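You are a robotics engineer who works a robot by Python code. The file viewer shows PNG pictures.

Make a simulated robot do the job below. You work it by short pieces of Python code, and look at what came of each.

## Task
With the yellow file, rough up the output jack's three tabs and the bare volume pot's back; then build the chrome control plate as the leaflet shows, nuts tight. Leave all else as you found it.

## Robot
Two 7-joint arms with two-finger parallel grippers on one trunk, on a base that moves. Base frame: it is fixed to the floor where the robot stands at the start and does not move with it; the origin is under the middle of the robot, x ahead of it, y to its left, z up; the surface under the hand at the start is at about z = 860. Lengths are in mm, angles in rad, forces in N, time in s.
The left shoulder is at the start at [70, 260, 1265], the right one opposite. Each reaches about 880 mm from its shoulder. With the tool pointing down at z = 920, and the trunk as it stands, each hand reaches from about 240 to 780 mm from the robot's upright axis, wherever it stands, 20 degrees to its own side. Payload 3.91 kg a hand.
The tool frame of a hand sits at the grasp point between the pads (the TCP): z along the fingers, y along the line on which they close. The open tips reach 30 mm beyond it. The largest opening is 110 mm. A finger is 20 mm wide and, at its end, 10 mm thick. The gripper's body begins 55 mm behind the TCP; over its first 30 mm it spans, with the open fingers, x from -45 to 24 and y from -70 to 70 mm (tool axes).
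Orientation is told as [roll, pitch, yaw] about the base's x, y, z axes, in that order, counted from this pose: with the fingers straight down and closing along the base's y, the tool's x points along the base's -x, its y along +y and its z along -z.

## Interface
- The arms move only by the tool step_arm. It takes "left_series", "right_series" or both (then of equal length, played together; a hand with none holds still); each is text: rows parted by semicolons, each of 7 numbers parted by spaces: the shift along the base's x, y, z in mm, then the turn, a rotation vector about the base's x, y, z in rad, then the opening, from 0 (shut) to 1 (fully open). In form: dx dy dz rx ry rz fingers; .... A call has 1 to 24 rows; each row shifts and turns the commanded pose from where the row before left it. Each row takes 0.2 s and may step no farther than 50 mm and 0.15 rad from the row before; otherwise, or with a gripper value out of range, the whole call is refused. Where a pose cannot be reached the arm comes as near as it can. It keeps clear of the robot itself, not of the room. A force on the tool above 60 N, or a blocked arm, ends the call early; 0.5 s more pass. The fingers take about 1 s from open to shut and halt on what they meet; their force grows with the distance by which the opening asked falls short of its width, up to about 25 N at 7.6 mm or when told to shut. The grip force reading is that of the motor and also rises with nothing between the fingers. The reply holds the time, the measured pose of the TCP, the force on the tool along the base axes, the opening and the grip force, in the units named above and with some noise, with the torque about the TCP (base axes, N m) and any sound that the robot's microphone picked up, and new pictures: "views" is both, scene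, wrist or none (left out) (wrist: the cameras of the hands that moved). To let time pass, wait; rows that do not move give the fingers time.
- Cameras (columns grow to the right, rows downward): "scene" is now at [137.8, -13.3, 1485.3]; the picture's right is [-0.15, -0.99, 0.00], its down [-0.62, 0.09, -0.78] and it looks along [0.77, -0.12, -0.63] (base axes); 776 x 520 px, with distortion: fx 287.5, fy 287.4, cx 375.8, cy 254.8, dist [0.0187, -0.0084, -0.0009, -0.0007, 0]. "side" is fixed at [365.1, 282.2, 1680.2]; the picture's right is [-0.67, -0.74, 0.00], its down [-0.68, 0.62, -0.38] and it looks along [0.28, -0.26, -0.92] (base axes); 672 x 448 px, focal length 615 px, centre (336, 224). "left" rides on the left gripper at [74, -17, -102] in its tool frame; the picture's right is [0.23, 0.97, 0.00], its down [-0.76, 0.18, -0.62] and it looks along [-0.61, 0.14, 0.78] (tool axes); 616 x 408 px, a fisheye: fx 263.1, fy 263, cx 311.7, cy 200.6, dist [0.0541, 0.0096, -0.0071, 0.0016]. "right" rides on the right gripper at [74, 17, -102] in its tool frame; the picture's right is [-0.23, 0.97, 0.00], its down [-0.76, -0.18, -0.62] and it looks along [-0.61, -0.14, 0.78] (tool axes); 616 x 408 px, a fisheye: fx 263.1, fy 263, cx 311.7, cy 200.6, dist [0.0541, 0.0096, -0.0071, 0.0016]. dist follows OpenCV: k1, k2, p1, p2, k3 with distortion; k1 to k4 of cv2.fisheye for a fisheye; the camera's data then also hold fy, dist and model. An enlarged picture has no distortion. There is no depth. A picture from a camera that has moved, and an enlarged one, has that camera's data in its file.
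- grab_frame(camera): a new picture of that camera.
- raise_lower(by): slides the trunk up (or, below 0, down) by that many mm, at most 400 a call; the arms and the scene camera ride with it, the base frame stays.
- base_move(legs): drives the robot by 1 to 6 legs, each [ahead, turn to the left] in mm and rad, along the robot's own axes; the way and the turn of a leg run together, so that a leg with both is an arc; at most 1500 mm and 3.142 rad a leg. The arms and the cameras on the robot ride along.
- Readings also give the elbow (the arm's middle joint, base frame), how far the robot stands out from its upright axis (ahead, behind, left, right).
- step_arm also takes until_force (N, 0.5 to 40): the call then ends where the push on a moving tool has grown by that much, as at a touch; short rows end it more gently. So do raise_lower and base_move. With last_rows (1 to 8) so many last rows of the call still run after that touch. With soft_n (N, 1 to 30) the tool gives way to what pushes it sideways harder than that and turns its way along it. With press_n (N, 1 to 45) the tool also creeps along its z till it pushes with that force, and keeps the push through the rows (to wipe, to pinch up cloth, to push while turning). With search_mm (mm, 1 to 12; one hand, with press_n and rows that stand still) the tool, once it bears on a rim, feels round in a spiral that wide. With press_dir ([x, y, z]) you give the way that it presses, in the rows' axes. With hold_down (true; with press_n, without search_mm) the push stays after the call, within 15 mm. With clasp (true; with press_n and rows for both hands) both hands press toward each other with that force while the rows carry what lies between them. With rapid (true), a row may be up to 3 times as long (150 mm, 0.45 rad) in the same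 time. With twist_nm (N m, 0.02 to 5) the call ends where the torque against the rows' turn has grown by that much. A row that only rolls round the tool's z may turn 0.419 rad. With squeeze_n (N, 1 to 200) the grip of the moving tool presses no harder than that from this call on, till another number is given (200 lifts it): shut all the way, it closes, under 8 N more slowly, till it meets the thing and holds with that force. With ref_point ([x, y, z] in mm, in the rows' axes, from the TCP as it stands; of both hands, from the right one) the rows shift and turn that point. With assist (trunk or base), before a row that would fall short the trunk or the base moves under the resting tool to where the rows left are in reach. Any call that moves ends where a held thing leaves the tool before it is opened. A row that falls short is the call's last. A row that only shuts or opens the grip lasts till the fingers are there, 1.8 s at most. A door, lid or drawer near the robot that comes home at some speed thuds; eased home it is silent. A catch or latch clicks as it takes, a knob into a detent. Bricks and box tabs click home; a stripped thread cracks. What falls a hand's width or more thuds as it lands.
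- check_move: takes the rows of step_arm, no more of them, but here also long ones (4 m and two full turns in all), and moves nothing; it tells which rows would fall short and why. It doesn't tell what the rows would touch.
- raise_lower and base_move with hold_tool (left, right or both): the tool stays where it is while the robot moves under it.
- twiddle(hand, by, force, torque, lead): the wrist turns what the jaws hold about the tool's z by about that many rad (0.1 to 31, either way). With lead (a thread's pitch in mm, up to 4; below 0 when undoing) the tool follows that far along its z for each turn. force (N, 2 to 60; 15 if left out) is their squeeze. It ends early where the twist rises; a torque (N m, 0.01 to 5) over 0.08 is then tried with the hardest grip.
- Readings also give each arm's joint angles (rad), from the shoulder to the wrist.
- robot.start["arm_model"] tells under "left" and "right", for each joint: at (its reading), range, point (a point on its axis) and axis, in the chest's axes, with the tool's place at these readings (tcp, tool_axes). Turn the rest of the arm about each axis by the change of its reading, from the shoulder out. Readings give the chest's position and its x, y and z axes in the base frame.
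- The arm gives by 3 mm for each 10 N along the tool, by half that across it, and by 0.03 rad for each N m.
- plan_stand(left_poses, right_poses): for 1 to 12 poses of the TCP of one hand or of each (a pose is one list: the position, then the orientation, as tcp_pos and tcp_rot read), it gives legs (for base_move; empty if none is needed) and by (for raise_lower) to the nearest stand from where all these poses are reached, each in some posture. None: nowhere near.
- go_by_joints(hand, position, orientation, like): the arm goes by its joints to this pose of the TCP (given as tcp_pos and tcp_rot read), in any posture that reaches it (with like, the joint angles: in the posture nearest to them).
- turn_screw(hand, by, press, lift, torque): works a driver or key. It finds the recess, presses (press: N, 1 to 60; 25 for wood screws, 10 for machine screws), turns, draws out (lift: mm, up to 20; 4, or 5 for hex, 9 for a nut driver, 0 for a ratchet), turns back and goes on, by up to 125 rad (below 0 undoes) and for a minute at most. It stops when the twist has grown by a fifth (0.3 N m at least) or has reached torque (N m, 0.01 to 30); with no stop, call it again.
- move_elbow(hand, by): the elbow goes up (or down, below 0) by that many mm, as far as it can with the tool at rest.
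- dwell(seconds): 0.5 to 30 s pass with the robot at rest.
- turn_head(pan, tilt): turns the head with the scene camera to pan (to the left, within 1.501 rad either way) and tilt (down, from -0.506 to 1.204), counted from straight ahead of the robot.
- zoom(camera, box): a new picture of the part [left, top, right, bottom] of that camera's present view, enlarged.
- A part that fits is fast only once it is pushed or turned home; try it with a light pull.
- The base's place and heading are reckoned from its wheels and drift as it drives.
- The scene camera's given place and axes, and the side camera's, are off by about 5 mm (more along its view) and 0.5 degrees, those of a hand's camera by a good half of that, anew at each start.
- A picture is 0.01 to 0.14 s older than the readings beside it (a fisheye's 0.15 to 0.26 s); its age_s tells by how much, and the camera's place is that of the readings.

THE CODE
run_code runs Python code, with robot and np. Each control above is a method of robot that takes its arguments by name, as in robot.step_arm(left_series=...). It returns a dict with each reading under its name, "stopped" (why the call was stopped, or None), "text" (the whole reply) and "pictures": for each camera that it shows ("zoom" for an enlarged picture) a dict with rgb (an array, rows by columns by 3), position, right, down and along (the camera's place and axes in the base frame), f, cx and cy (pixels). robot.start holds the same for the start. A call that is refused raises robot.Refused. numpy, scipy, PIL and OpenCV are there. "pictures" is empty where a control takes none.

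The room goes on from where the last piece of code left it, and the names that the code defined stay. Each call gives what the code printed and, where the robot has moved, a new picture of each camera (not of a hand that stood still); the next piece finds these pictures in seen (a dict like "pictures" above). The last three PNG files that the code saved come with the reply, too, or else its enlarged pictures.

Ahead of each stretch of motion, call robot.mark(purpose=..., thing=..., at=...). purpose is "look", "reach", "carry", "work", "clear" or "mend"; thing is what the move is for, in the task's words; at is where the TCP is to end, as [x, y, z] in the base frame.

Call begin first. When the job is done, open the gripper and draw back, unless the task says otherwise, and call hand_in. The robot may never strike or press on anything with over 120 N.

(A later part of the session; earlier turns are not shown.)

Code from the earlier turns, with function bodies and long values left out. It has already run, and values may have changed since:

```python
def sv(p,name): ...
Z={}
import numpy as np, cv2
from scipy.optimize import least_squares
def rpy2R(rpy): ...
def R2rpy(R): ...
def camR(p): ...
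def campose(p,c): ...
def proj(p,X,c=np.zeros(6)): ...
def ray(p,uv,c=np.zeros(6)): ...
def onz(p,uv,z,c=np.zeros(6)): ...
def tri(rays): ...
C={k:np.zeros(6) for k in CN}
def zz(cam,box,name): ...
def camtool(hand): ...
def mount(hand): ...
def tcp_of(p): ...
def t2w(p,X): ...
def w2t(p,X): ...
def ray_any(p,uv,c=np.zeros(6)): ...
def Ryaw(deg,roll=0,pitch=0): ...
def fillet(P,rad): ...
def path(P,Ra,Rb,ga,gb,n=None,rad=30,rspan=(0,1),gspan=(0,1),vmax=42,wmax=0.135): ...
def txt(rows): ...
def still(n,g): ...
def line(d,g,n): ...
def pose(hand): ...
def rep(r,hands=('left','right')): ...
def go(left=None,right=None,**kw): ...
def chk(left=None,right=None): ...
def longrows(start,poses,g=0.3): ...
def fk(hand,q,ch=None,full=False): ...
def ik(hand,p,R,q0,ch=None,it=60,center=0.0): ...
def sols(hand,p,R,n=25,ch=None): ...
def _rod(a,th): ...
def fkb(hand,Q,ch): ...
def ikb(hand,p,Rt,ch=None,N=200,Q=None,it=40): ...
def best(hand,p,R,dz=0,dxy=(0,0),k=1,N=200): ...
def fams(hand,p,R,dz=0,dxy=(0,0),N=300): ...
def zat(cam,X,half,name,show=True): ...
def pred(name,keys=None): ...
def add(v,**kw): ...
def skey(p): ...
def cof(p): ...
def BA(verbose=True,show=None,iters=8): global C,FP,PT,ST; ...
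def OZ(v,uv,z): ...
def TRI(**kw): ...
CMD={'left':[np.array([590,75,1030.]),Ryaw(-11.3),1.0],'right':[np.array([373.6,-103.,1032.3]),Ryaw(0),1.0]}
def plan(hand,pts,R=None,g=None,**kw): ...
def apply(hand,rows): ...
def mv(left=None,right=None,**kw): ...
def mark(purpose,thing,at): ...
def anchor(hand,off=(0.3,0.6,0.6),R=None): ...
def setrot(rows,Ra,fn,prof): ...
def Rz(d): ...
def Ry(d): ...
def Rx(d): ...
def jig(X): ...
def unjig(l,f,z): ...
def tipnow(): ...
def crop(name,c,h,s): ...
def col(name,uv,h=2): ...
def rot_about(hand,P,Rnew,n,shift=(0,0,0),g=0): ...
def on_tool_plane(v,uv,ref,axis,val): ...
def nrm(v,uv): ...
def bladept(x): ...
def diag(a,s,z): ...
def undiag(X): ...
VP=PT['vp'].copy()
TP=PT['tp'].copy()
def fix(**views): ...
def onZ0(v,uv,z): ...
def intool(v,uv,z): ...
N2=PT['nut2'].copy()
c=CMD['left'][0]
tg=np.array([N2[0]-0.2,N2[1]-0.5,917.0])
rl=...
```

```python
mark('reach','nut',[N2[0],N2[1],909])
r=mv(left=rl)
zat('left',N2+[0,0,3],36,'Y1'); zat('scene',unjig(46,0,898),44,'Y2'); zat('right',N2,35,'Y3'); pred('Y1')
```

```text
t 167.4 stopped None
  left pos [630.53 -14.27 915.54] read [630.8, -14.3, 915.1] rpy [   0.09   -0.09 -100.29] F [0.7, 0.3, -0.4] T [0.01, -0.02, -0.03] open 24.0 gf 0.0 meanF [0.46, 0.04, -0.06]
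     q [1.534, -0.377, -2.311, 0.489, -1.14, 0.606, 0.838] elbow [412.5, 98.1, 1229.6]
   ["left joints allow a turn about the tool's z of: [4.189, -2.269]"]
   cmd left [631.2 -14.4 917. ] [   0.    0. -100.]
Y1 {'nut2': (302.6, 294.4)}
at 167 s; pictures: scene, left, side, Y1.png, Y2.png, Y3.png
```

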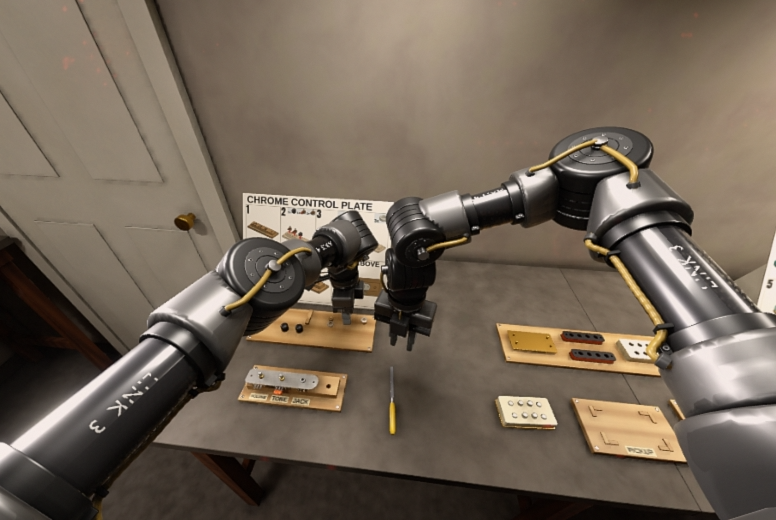

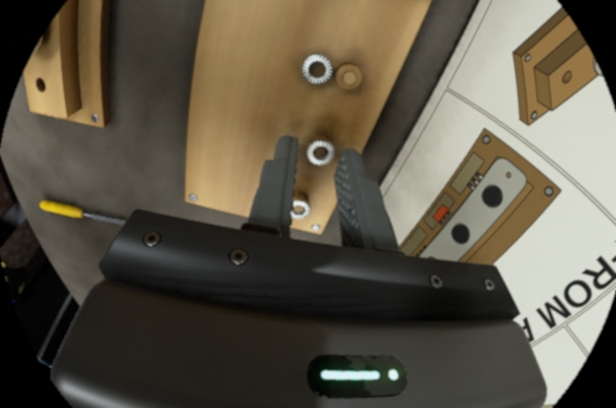

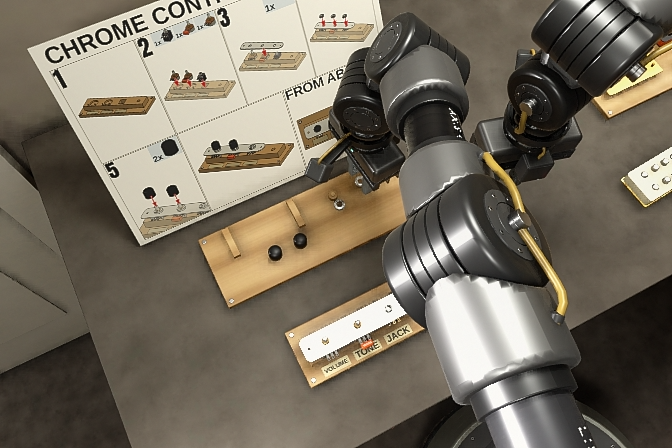

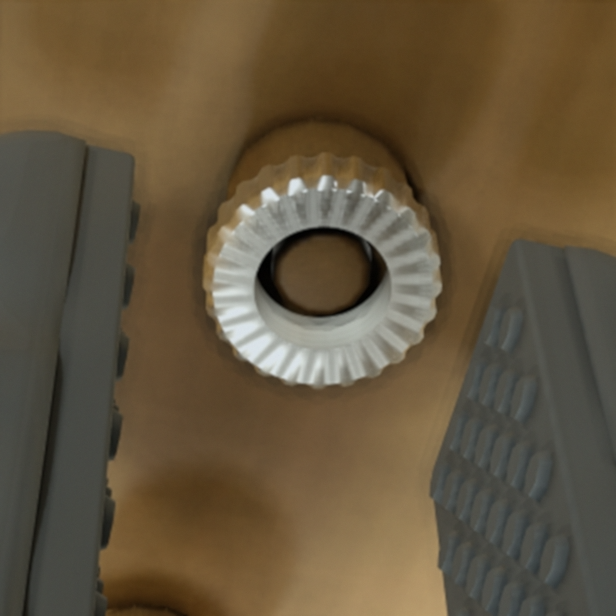

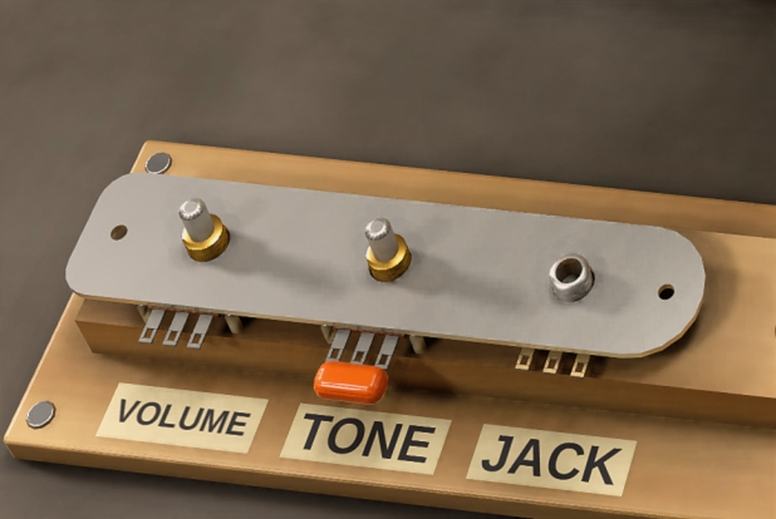

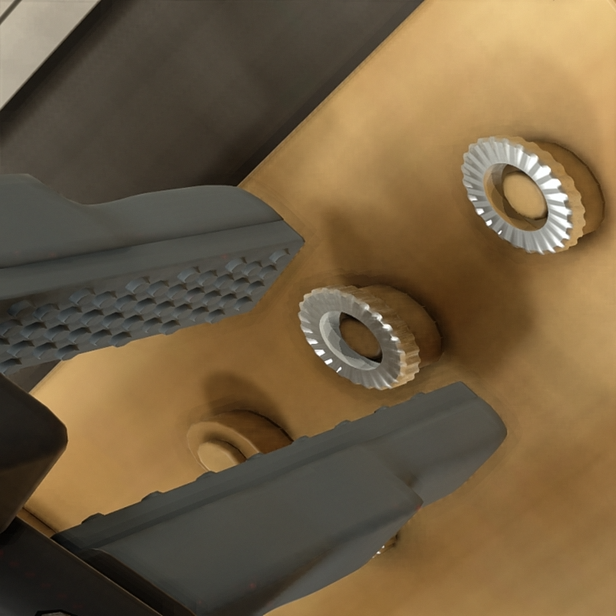

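```python
zat('side',unjig(92,0,898),40,'Y4'); zat('side',unjig(5,0,898),34,'Y5'); zat('scene',unjig(10,0,898),18,'Y6')
print(jig(OZ('Y2',(118,232),896)),jig(OZ('Y2',(666,292),896)),jig(OZ('Y2',(158,163),870)),jig(OZ('Y2',(40,414),870)))
```

```text
[115.66  -0.79 896.  ] [-22.61  -1.02 896.  ] [126.91 -33.11 870.  ] [126.97  32.92 870.  ]
at 167 s; pictures: Y4.png, Y5.png, Y6.png
```

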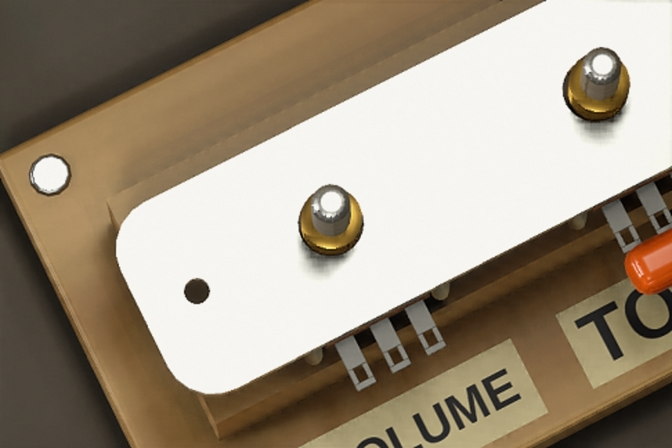

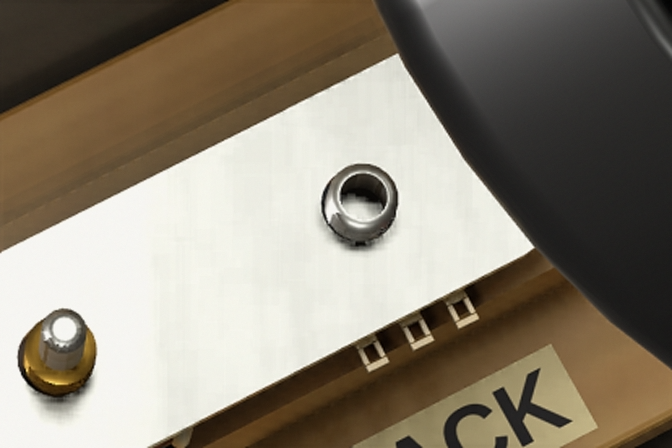

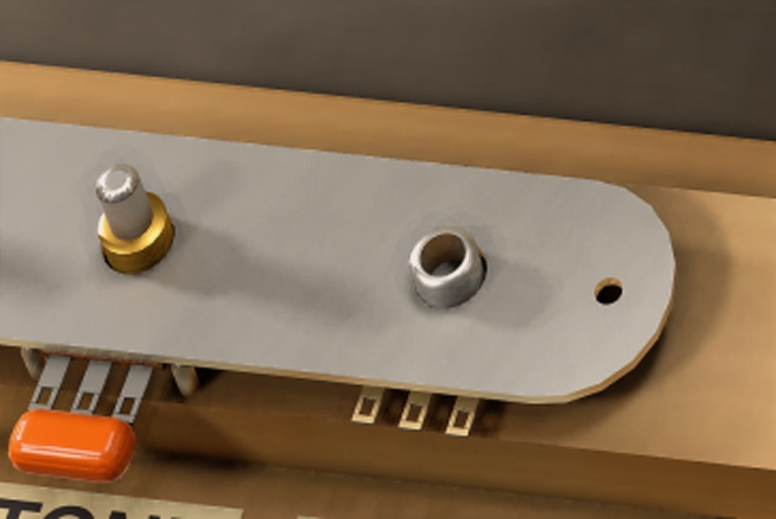

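```python
print('screw hole',jig(TRI(Y2=(118,232),Y4=(197,291))),'vshaft',jig(TRI(Y2=(191,207),Y4=(331,201))),'tshaft',jig(TRI(Y6=(116,180),Y5=(63,324))),'tbush',jig(TRI(Y6=(133,222),Y5=(58,350))),'jtop',jig(TRI(Y6=(443,253),Y5=(362,194))),'JFL',jig(TRI(Y2=(158,163),Y4=(50,174))))
print('nut2 L/R cams',TRI(Y1=(325,286),Y3=(349,340)))
t,R=tcp_of(Z['Y1']); a=onZ0('Y1',(324,285),882.2); print(w2t(Z['Y1'],a), a-t)
# finger tips seen by the right camera
print('tip corner',on_tool_plane('Y3',(304,241),'Y1',1,12.6),on_tool_plane('Y3',(463,382),'Y1',1,-12.6))
print('nut top/bottom by right cam',on_tool_plane('Y3',(349,340),'Y1',1,0.9))
```

```text
screw hole [115.68  -1.01 895.85] vshaft [ 92.61  -0.92 912.36] tshaft [ 46.2   -1.35 912.27] tbush [ 46.44  -1.22 900.35] jtop [  0.71  -1.24 901.48] JFL [126.95 -33.3  869.84]
nut2 L/R cams [632.93 -13.52 880.9 ]
[[ 1.94  1.9  33.34]] [  2.25   1.51 -33.34]
tip corner [-11.18  12.6   30.95] [ -9.49 -12.6   33.78]
nut top/bottom by right cam [-2.3   0.9  30.51]
at 167 s; pictures: none, as the robot has not moved
```

```python
r=mv(left=np.r_[line([2.2,1.5,-2.5],22/110,1),line([0,0,-3.8],22/110,1),still(2,22/110)])
zat('left',N2+[0,0,0],36,'Z1'); zat('right',N2,30,'Z3')
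a=onZ0('Z1',(308,308),882.0)
```

```text
t 168.2 stopped None
  left pos [633.03 -14.22 909.31] read [632.2, -13.2, 908.8] rpy [  -0.     -0.09 -100.17] F [0.7, -0.6, 0.4] T [0.03, 0.0, 0.01] open 21.9 gf 0.1 meanF [-0.35, 0.36, -0.25]
     q [1.517, -0.393, -2.363, 0.454, -1.114, 0.648, 0.845] elbow [410.6, 91.9, 1221.5]
   ["left joints allow a turn about the tool's z of: [4.189, -2.269]"]
   cmd left [633.4 -12.9 910.7] [   0.    0. -100.]
at 168 s; pictures: scene, left, side, Z1.png, Z3.png
```

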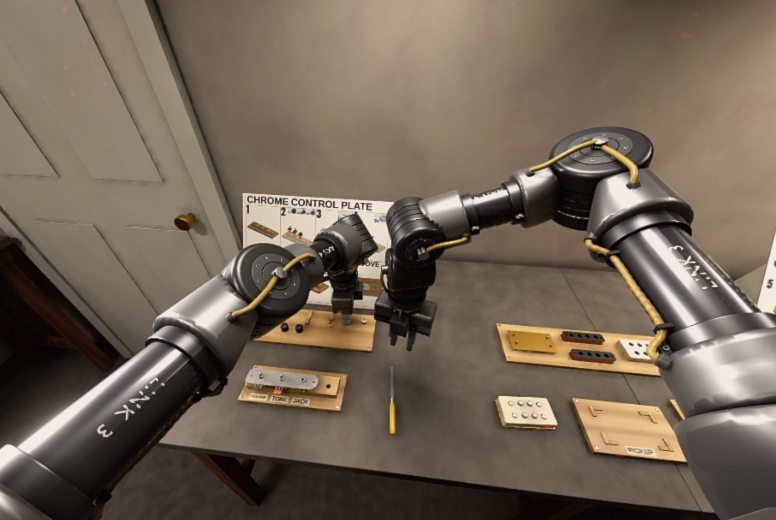

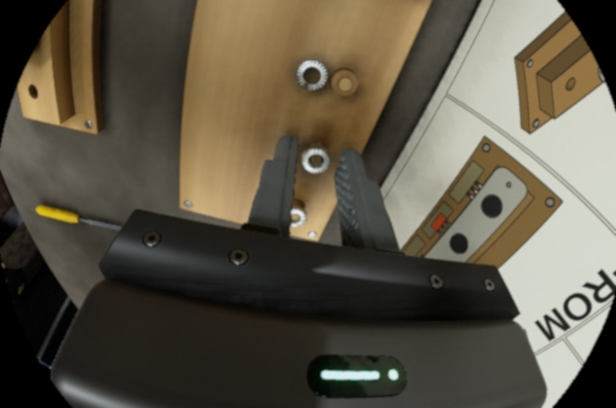

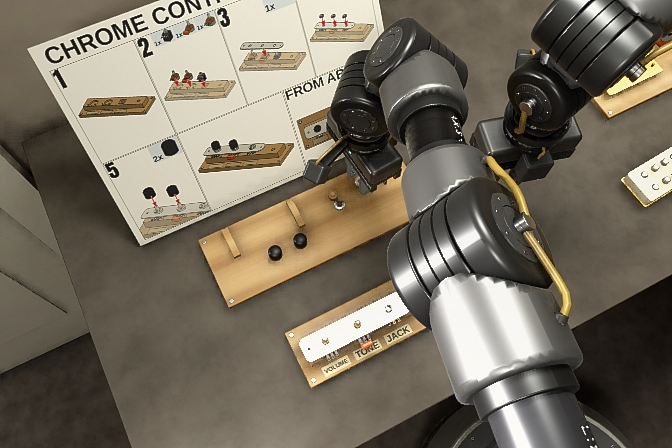

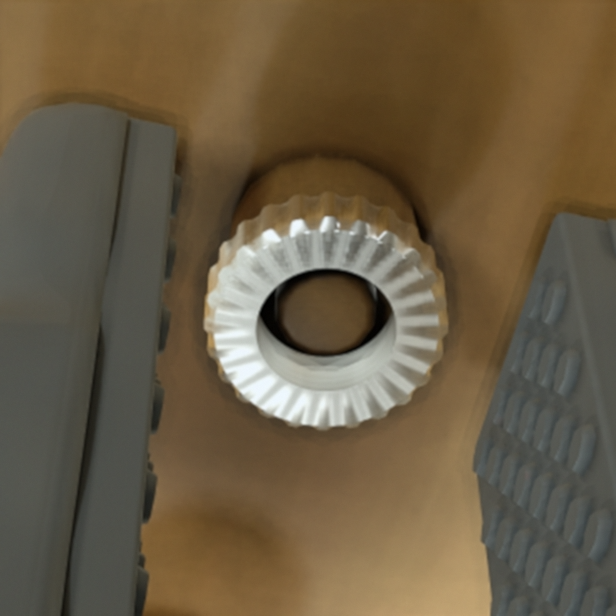

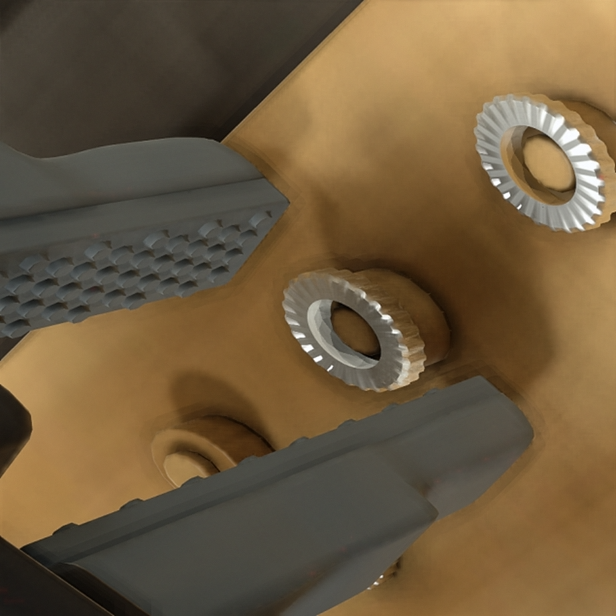

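```python
def rel(vo,corners,uvo,vl,uvl):
    # other camera vo aligned on the fingertip corners of the hand that carries camera vl
    p=Z[vl]; c0=C[Z[vo]['cam']]; W=t2w(p,np.array([c for c,u in corners])); U=np.array([u for c,u in corners],float)
    s=least_squares(lambda x:np.r_[np.ravel(proj(Z[vo],W,c0+np.r_[x,0,0,0])-U),x/2.0],np.zeros(3))
    X=tri([ray(Z[vo],uvo,c0+np.r_[s.x,0,0,0]),ray(p,uvl,C[p['cam']])]); return w2t(p,X)[0],s.x,s.fun
print(rel('Z3',[((-9.9,11.7,30),(289,204)),((9.9,11.7,30),(229,284)),((-9.9,-11.7,30),(483,377))],(343,331),'Z1',(326,325)))
print(rel('Y3',[((-9.9,12.75,30),(304,241)),((9.9,12.75,30),(251,308)),((-9.9,-12.75,30),(463,382))],(349,340),'Y1',(324,285)))
print(intool('Z1',(326,325),27.2))
```

```text
(array([-0.72, -0.16, 27.86]), array([-14.81,  -8.17,  15.07]), array([  9.32,  -0.98,  -3.89,  10.96,  -6.51, -10.55,  -7.4 ,  -4.09,   7.53]))
(array([ 2.29,  1.93, 32.58]), array([-1.47,  1.48, -0.59]), array([ 3.17, -1.9 , -2.33,  3.87, -1.06, -1.9 , -0.74,  0.74, -0.3 ]))
[-0.3 -0.5 27.2]
at 168 s; pictures: none, as the robot has not moved
```

```python
print(rel('Z3',[((-9.9,12.75,30),(289,204)),((9.9,12.75,30),(229,284)),((-9.9,-12.75,30),(483,377))],(343,331),'Z1',(326,325)))
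print([intool('Z1',u,30) for u in [(176,127),(560,212),(474,468)]])
```

```text
(array([-0.64, -0.09, 27.67]), array([-6.48, -3.59,  6.04]), array([ 6.21, -1.3 , -3.44,  6.33, -3.35, -5.3 , -3.24, -1.79,  3.02]))
[array([  9.95, -12.88,  30.  ]), array([ 9.89, 12.84, 30.  ]), array([-10.73,  12.99,  30.  ])]
at 168 s; pictures: none, as the robot has not moved
```

```python
r=mv(left=np.r_[still(1,0),still(1,0)])
print(r['left_opening'])
if 12<r['left_opening']<17:
    TS=unjig(46.3,-1.2,912.5); c=CMD['left'][0]; tg=np.array([TS[0]-0.2,TS[1]-0.7,946.0])
    rl=np.r_[plan('left',[[c[0],c[1],962],[tg[0],tg[1],962],tg],R=Ryaw(-100),n=13,rad=[28,14]),still(3,0)]
    chk(left=rl); mark('carry','nut',[TS[0],TS[1],933])
    r=mv(left=rl)
    zat('left',TS,36,'a5'); zat('scene',TS+[0,0,2],18,'a6'); zat('right',TS+[0,0,2],30,'a7')
```

```text
t 169.0 stopped None
  left pos [632.72 -11.95 909.13] read [632.9, -12.8, 908.1] rpy [ -0.    -0.18 -99.63] F [-0.6, 0.7, 0.2] T [-0.01, 0.02, -0.03] open 15.1 gf 24.9 meanF [0.25, -0.34, -0.07]
     q [1.517, -0.391, -2.361, 0.452, -1.115, 0.648, 0.85] elbow [410.7, 93.4, 1223.4]
   ["left joints allow a turn about the tool's z of: [4.189, -2.269]"]
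   cmd left [633.4 -12.9 910.7] [   0.    0. -100.]
15.1
every row is in reach
t 172.3 stopped None
  left pos [476.81 136.21 945.01] read [476.8, 135.4, 944.4] rpy [   0.21    0.2  -100.16] F [-0.4, -0.2, -0.4] T [-0.02, -0.03, 0.02] open 15.1 gf 24.4 meanF [0.35, -0.22, -0.43]
     q [1.669, 0.321, -1.93, 1.873, -1.23, -0.012, 1.356] elbow [437.2, 350.3, 1291.6]
   ["left joints allow a turn about the tool's z of: [4.538, -1.571]"]
   cmd left [477.18 134.94 946.  ] [   0.    0. -100.]
at 172 s; pictures: scene, left, side, a5.png, a6.png, a7.png
```

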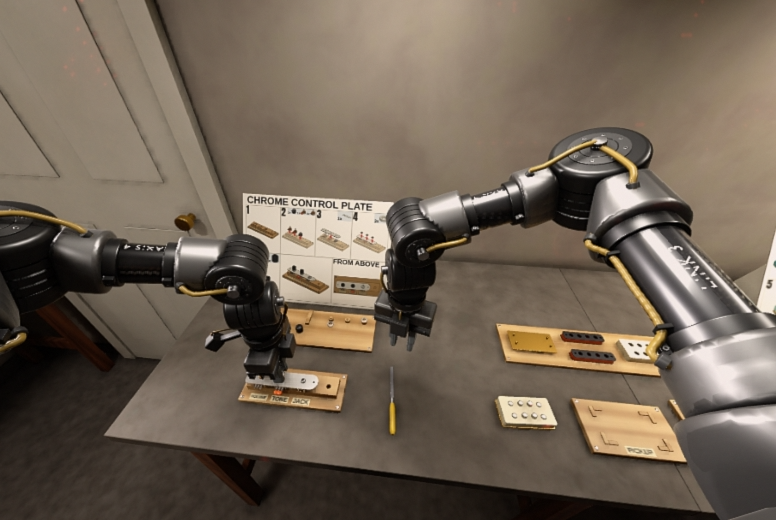

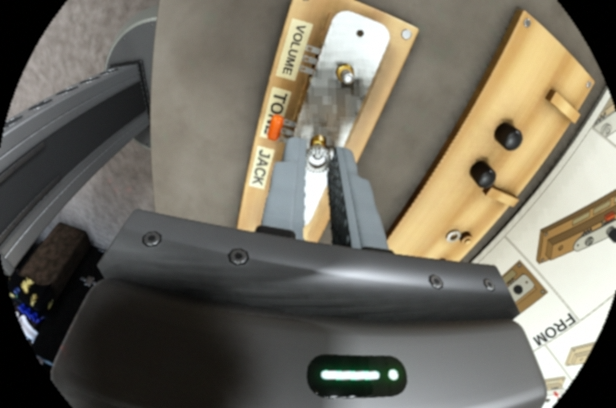

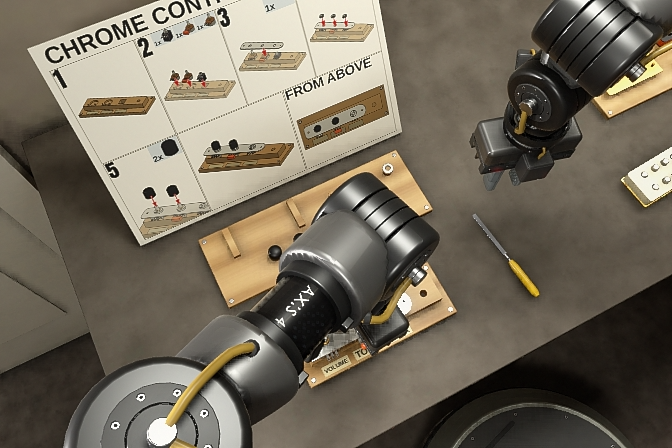

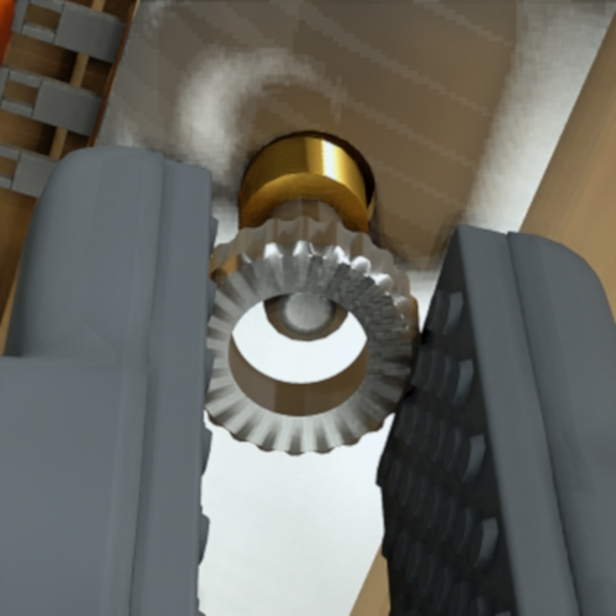

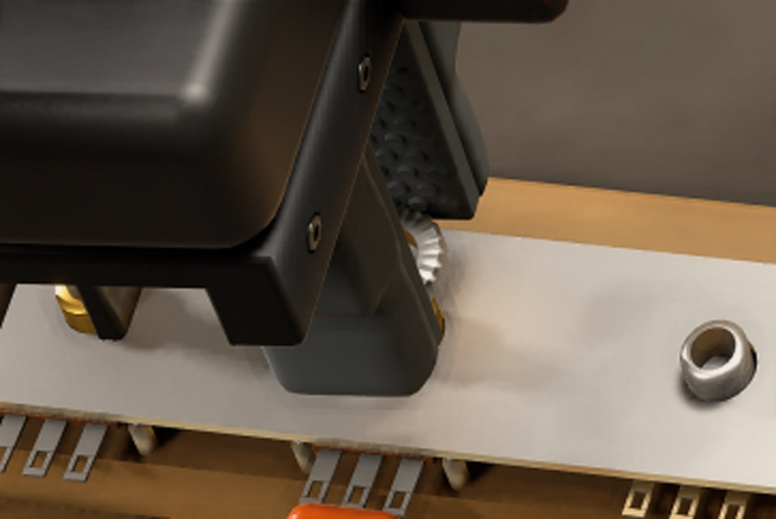

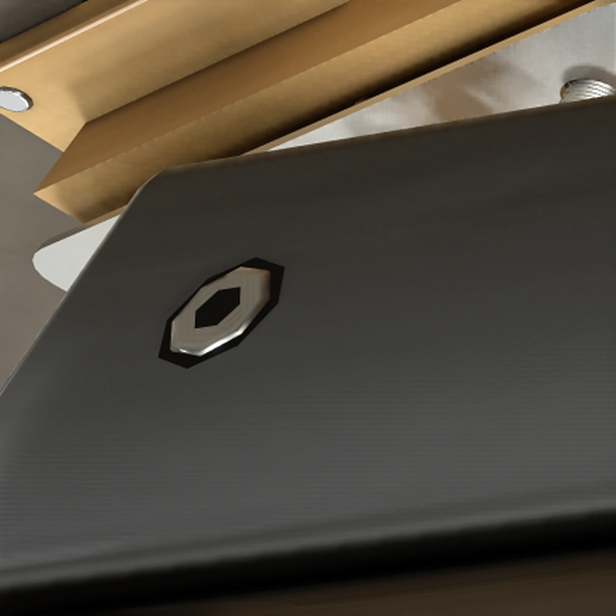

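```python
t,R=tcp_of(Z['a5']); n=intool('a5',(299,354),27.0); s=w2t(Z['a5'],onZ0('a5',(308,311),912.7))[0]; b=w2t(Z['a5'],onZ0('a5',(304,222),901.6))[0]; print(n,s,b)
d=R@np.r_[(s-n)[:2],0]; d[2]=0; print(d)
mark('carry','nut',[TS[0],TS[1],933])
r=mv(left=np.r_[line(d+[0,0,-1],0,1),line([0,0,-6],0,2),line([0,0,-9],0,7)],until_force=3)
zat('left',TS-[0,0,8],36,'a8'); zat('scene',TS+[0,0,-6],18,'a9')
```

```text
[-0.31 -0.01 27.  ] [ 0.15  0.59 32.31] [ 1.22  0.22 43.41]
[0.67 0.35 0.  ]
t 174.8 stopped stopped in row 10 (left hand): the force on the tool changed by as much as was asked; the commanded pose now lies on the row's line, as far along as the tool got
  left pos [478.01 135.87 932.77] read [477.8, 134.8, 931.0] rpy [   0.31    0.25 -100.14] F [-0.3, -0.3, 0.1] T [-0.03, 0.0, 0.01] open 15.1 gf 24.9 meanF None
     q [1.644, 0.318, -1.939, 1.852, -1.22, -0.031, 1.339] elbow [438.4, 350.0, 1280.0]
   ["left joints allow a turn about the tool's z of: [4.538, -1.571]", "stopped in row 10 (left hand): the force on the tool changed by as much as was asked; the commanded pose now lies on the row's line, as far along as the tool got"]
   cmd left [477.85 135.29 930.  ] [   0.    0. -100.]
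at 175 s; pictures: scene, left, side, a8.png, a9.png
```

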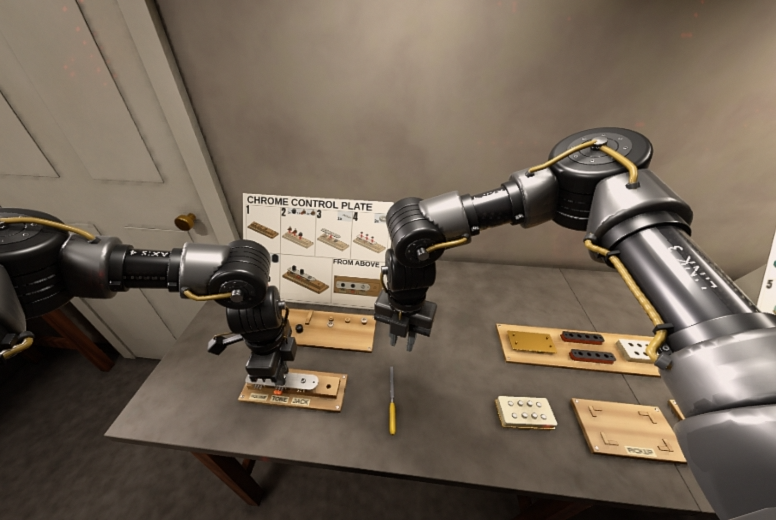

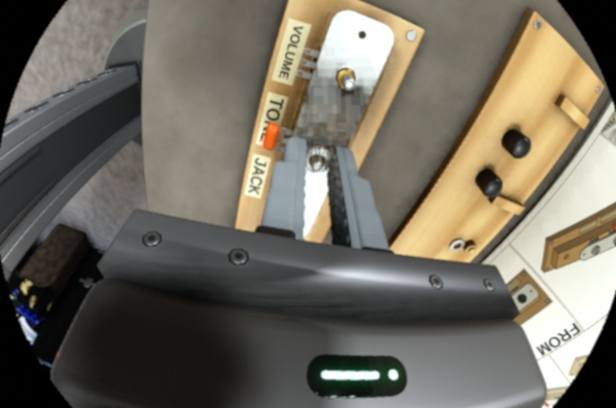

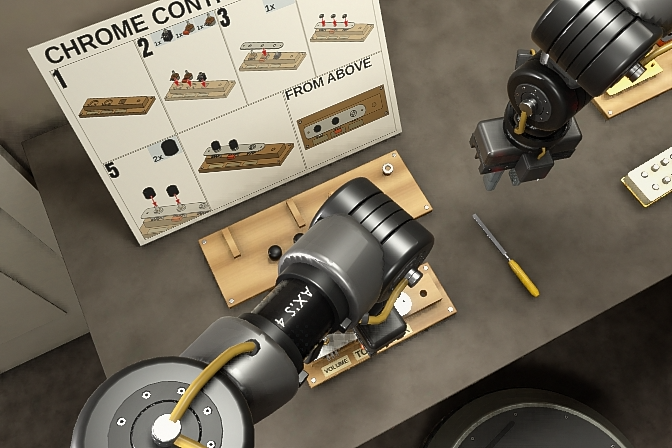

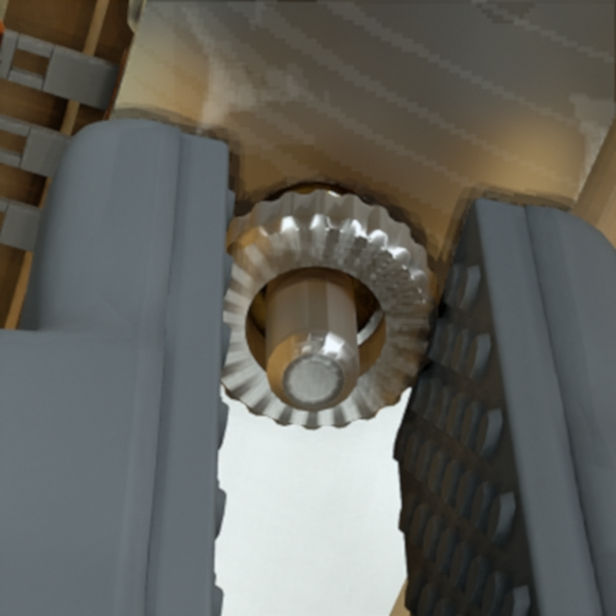

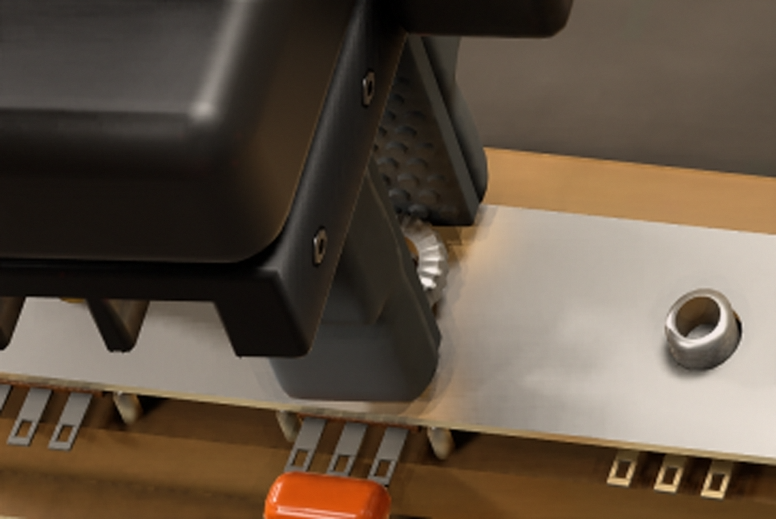

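```python
t0,R0h=pose('left'); CMD['left'][0]=t0-[0.2,0.6,0.7]
mark('work','nut',[TS[0],TS[1],927])
rows=np.r_[still(2,0),np.array([[0,0,0,0,0,-0.4,0]]*10),still(2,0)]
r=mv(left=rows,press_n=3,twist_nm=0.15)
print(r['text'][-400:])
zat('left',TS-[0,0,8],36,'b5'); zat('scene',TS+[0,0,-6],18,'b6')
```

```text
t 177.8 stopped None
  left pos [477.35 134.34 929.58] read [476.3, 135.4, 929.1] rpy [ 0.08  0.03 30.78] F [0.1, 0.8, 3.5] T [0.0, 0.02, 0.03] open 15.0 gf 24.7 meanF [-0.5, 1.02, 3.37]
     q [1.815, 0.22, -2.246, 1.876, -0.916, 0.058, -2.585] elbow [437.0, 317.9, 1334.8]
   ["left joints allow a turn about the tool's z of: [0.524, -5.585]"]
   cmd left [477.81 135.27 932.07] [ 0.    0.   30.82]
.876, -1.185, 0.106, 0.522]
right_elbow: [431.3, -338.0, 1333.3]
left joints allow a turn about the tool's z of: [0.524, -5.585]
trunk travel left (down, up): [-774.0, 166.0]
robot x, y, heading: [1.2, 0.5, -0.002]
stands out: [563.0, 284.0, 390.0, 407.0]
chest position: [1.0, 0.8, 1263.0]
chest axes: [[1.0, -0.0001, 0.0001], [0.0001, 1.0, 0.0], [-0.0001, 0.0, 1.0]]
head pan, tilt: [-0.152, 0.675]
at 178 s; pictures: scene, left, side, b5.png, b6.png
```

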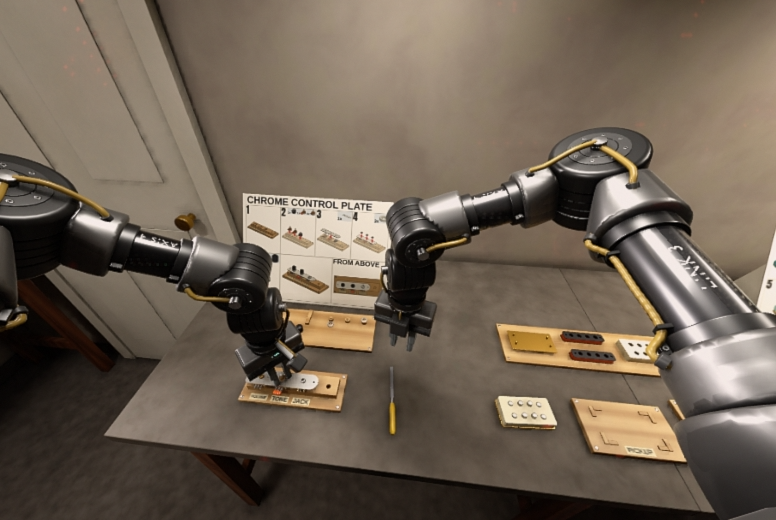

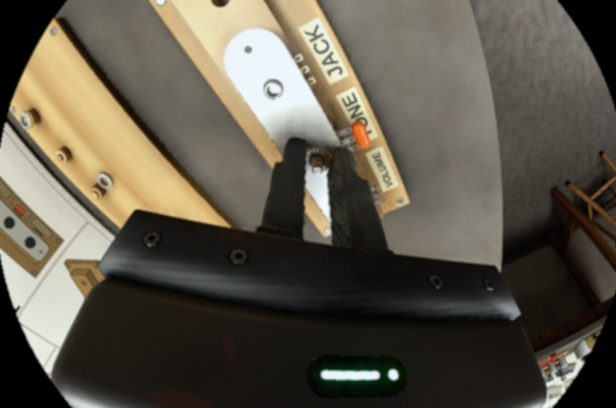

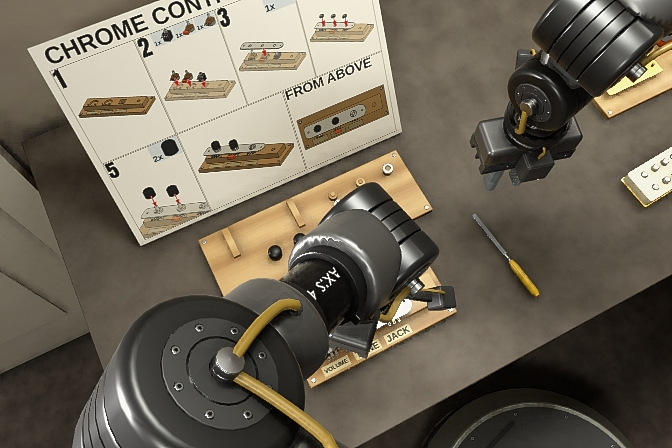

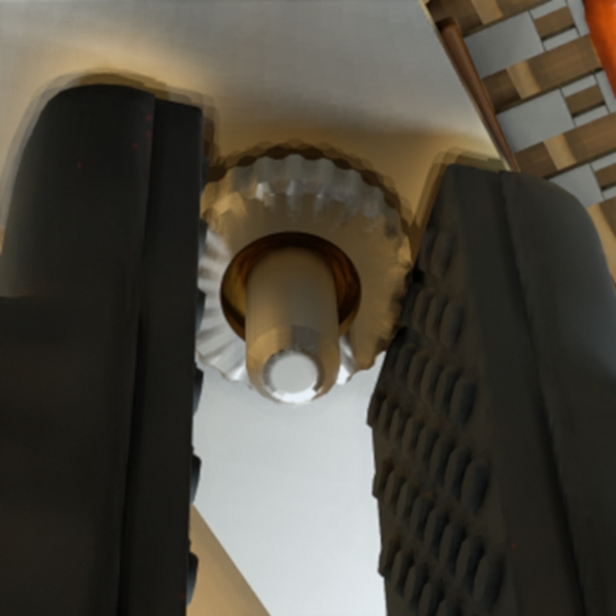

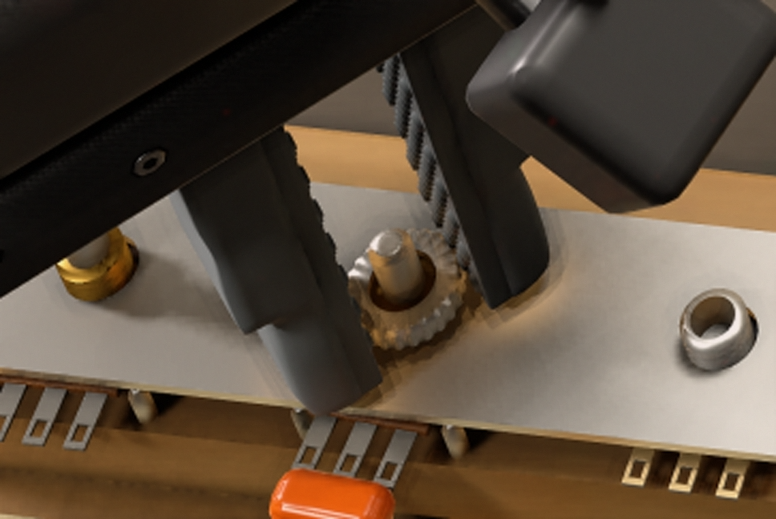

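```python
def nutheight(v,nut,shaft):
    s=onZ0(v,shaft,912.7); o,d=ray(Z[v],nut,C[Z[v]['cam']]); k=(s[:2]-o[:2])@d[:2]/(d[:2]@d[:2]); X=o+d*k; return X[2], w2t(Z[v],X)[0], (X-s)[:2]
print(nutheight('a8',(316,328),(314,381)),nutheight('b5',(291,294),(292,376)))
r=robot.twiddle(hand='left',by=6.28,force=15,torque=0.06,lead=1.0); rep(r,['left'])
zat('left',TS-[0,0,8],36,'c5'); zat('scene',TS+[0,0,-6],18,'c6')
```

```text
(np.float64(905.9608199517181), array([-0.2 , -0.04, 26.81]), array([0.26, 0.03])) (np.float64(902.507894996355), array([-0.36,  0.05, 27.07]), array([-0.07,  0.07]))
t 202.2 stopped None
  left pos [478.77 137.52 927.73] read [477.9, 135.8, 928.0] rpy [ 0.01  0.06 30.9 ] F [0.3, -0.6, 0.7] T [-0.01, 0.0, -0.04] open 25.2 gf 0.1 meanF [-0.03, 0.48, 0.1]
     q [1.611, 0.326, -1.901, 1.84, -1.255, -0.047, -2.676] elbow [440.5, 354.0, 1270.0]
   ['fingers rolled: 6.283', 'strokes: 3']
at 202 s; pictures: scene, left, side, c5.png, c6.png
```

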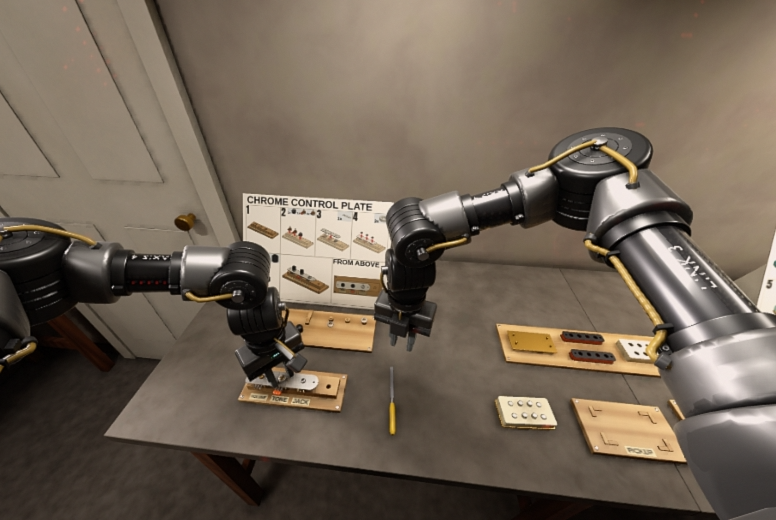

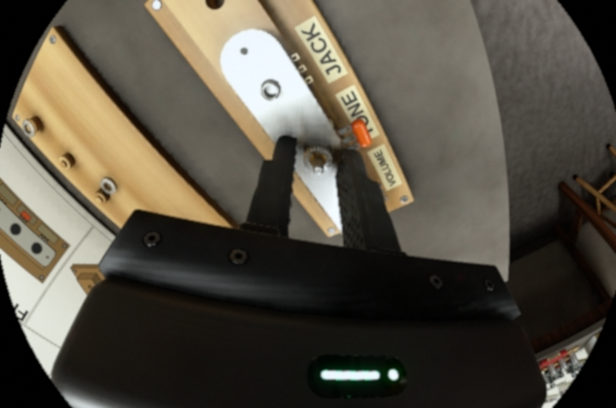

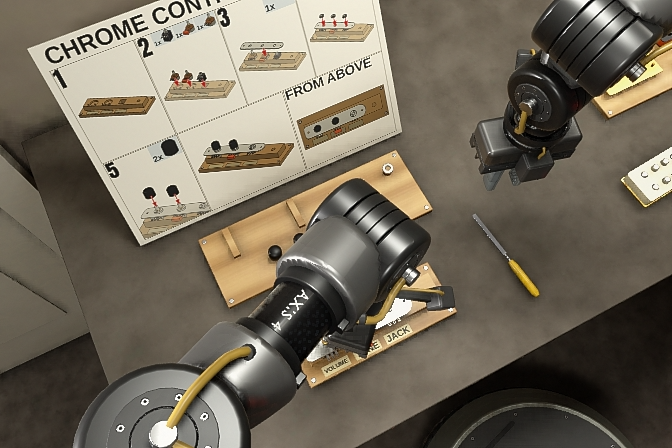

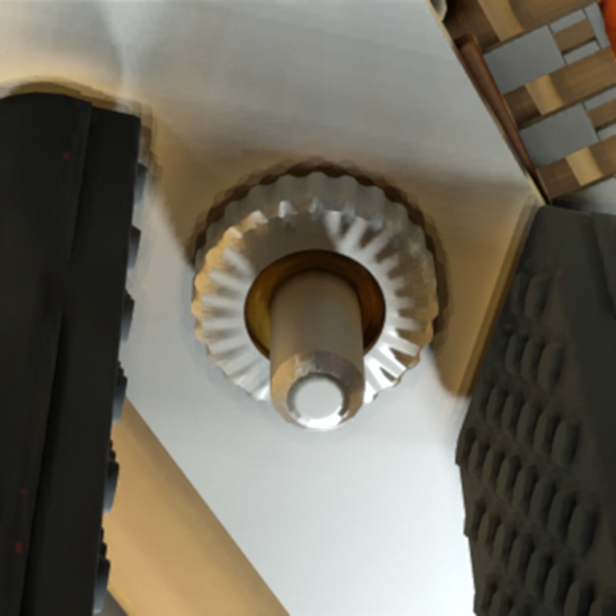

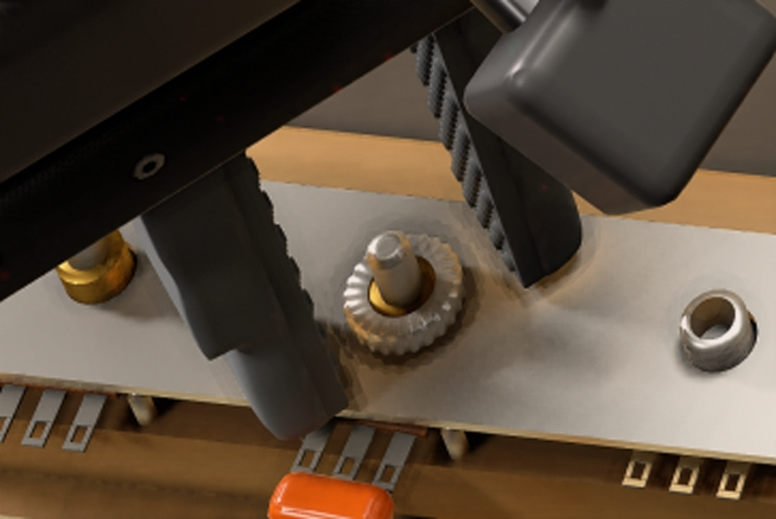

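```python
import inspect
print(nutheight('c5',(315,309),(316,400)))
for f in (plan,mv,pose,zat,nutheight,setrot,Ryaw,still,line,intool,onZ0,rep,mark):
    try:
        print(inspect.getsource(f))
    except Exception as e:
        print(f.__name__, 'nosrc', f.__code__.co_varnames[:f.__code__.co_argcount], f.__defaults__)
print(CMD)
```

```text
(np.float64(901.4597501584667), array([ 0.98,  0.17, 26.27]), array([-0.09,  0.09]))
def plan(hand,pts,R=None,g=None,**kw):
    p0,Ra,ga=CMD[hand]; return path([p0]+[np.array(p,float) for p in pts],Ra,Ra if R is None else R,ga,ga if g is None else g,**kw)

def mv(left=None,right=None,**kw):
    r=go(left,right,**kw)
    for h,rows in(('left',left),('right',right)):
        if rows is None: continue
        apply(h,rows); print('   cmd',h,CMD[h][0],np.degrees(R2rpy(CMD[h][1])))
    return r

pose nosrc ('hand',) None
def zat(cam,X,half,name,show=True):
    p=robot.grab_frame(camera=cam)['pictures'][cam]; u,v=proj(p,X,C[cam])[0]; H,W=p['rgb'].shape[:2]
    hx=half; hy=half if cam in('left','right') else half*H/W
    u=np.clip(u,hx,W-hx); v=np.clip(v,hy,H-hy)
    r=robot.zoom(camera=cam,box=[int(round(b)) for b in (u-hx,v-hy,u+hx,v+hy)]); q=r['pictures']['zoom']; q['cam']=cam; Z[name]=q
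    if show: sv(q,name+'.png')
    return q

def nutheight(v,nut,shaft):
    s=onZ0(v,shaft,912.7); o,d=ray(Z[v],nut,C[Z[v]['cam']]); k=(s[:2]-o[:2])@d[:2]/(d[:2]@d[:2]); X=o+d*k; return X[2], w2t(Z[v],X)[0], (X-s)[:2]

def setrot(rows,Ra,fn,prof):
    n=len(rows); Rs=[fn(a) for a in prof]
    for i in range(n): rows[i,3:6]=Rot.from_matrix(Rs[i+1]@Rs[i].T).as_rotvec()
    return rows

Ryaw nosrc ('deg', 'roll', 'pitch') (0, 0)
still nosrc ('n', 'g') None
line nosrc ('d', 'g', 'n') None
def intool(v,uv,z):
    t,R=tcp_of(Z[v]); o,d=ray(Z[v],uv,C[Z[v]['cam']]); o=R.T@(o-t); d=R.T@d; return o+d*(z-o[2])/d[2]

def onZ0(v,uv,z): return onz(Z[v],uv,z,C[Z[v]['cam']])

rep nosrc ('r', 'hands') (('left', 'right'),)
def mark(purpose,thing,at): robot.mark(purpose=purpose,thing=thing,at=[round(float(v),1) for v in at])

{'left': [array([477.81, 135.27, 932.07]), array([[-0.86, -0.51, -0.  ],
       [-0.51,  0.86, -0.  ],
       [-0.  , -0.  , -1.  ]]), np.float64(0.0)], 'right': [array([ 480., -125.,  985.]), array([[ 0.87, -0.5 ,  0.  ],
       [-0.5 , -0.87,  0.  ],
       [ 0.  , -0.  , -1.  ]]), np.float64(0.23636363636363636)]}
at 202 s; pictures: none, as the robot has not moved
```

```python
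mark('work','nut on the tone pot',[478.8,137.5,926.8])
r=robot.twiddle(hand='left',by=14,force=15,torque=0.3,lead=0.6)
print(r['text'])
print(pose('left'))
q=zat('left',unjig(46.3,-1.2,903),45,'c6')
```

```text
clock: 254.1
left_tcp_pos: [477.1, 137.2, 926.8]
left_tcp_rot: [-0.007, -0.02, 2.239]
left_force: [0.1, 0.5, 0.2]
left_mean force: [0.76, 0.14, 0.21]
left_ft_torque: [0.03, -0.01, -0.02]
left_opening: 25.0
left_gripper_force: 0.0
left_joint angles: [1.497, 0.339, -1.719, 1.81, -1.44, -0.103, -1.004]
left_elbow: [436.0, 352.8, 1232.2]
right_tcp_pos: [482.4, -124.7, 983.0]
right_tcp_rot: [0.0, -0.002, 2.618]
right_force: [0.3, 0.2, 0.2]
right_mean force: [-0.19, -0.02, 0.2]
right_ft_torque: [-0.04, 0.05, 0.02]
right_opening: 25.1
right_gripper_force: 0.1
right_joint angles: [1.794, 0.284, -1.972, 1.878, -1.187, 0.106, 0.522]
right_elbow: [431.3, -338.0, 1333.3]
trunk travel left (down, up): [-774.0, 166.0]
robot x, y, heading: [1.2, 0.5, -0.002]
stands out: [563.0, 284.0, 418.0, 407.0]
chest position: [-1.1, -1.1, 1264.6]
chest axes: [[1.0, 0.0, -0.0002], [0.0, 1.0, 0.0], [0.0002, 0.0, 1.0]]
head pan, tilt: [-0.152, 0.675]
fingers rolled: 13.998
strokes: 6
(array([475.68, 136.67, 927.66]), array([[ 0.62, -0.79, -0.01],
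       [-0.79, -0.62,  0.02],
       [-0.02, -0.01, -1.  ]]))
at 254 s; pictures: scene, left, side, c6.png
```

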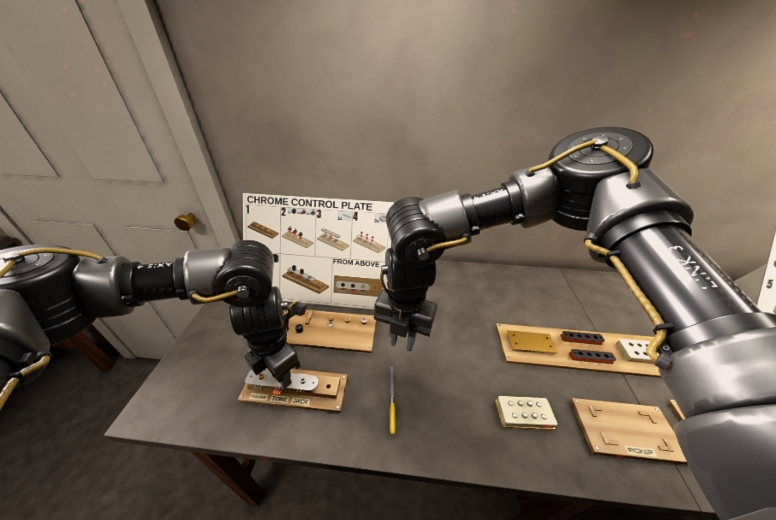

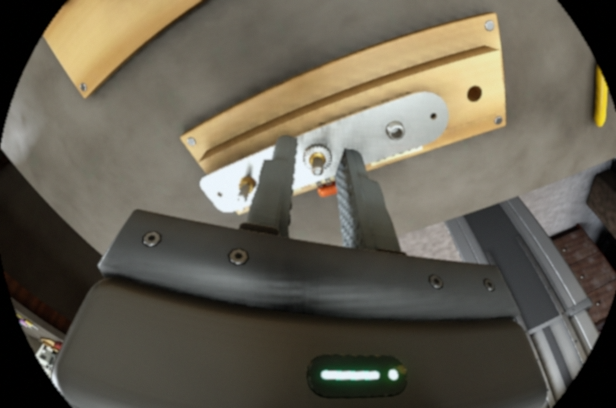

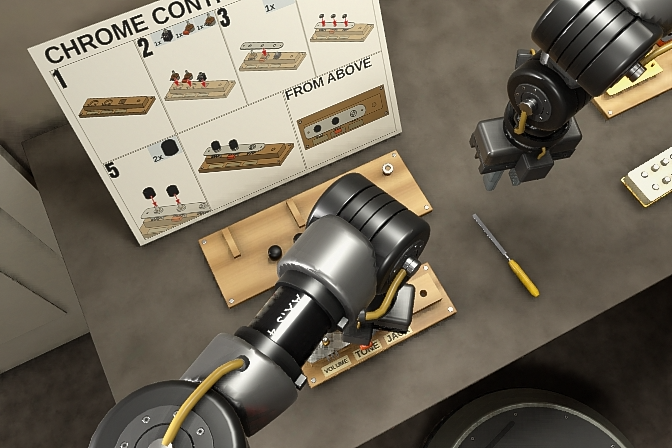

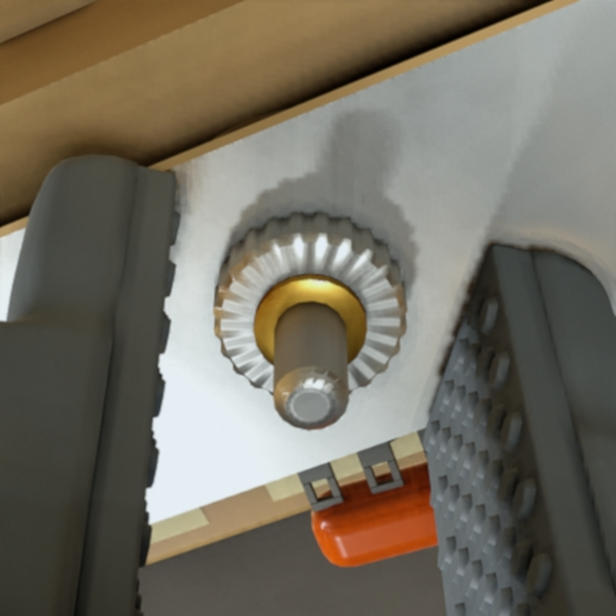

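```python
print(nutheight('c6',(311,316),(311,406)))
print(onZ0('c6',(311,406),912.7), TS)
print(intool('c6',(311,316),27))
print([k for k in Z.keys()][-10:])
for k in ('c3','c4','c5'):
    if k in Z: sv(Z[k],k+'.png')
```

```text
(np.float64(898.9126730190121), array([ 0.54,  0.14, 28.74]), array([-0.04, -0.05]))
[475.77 136.74 912.7 ] [477.38 135.64 912.5 ]
[ 1.49 -0.13 27.  ]
['Z3', 'a5', 'a6', 'a7', 'a8', 'a9', 'b5', 'b6', 'c5', 'c6']
at 254 s; pictures: c3.png, c5.png
```

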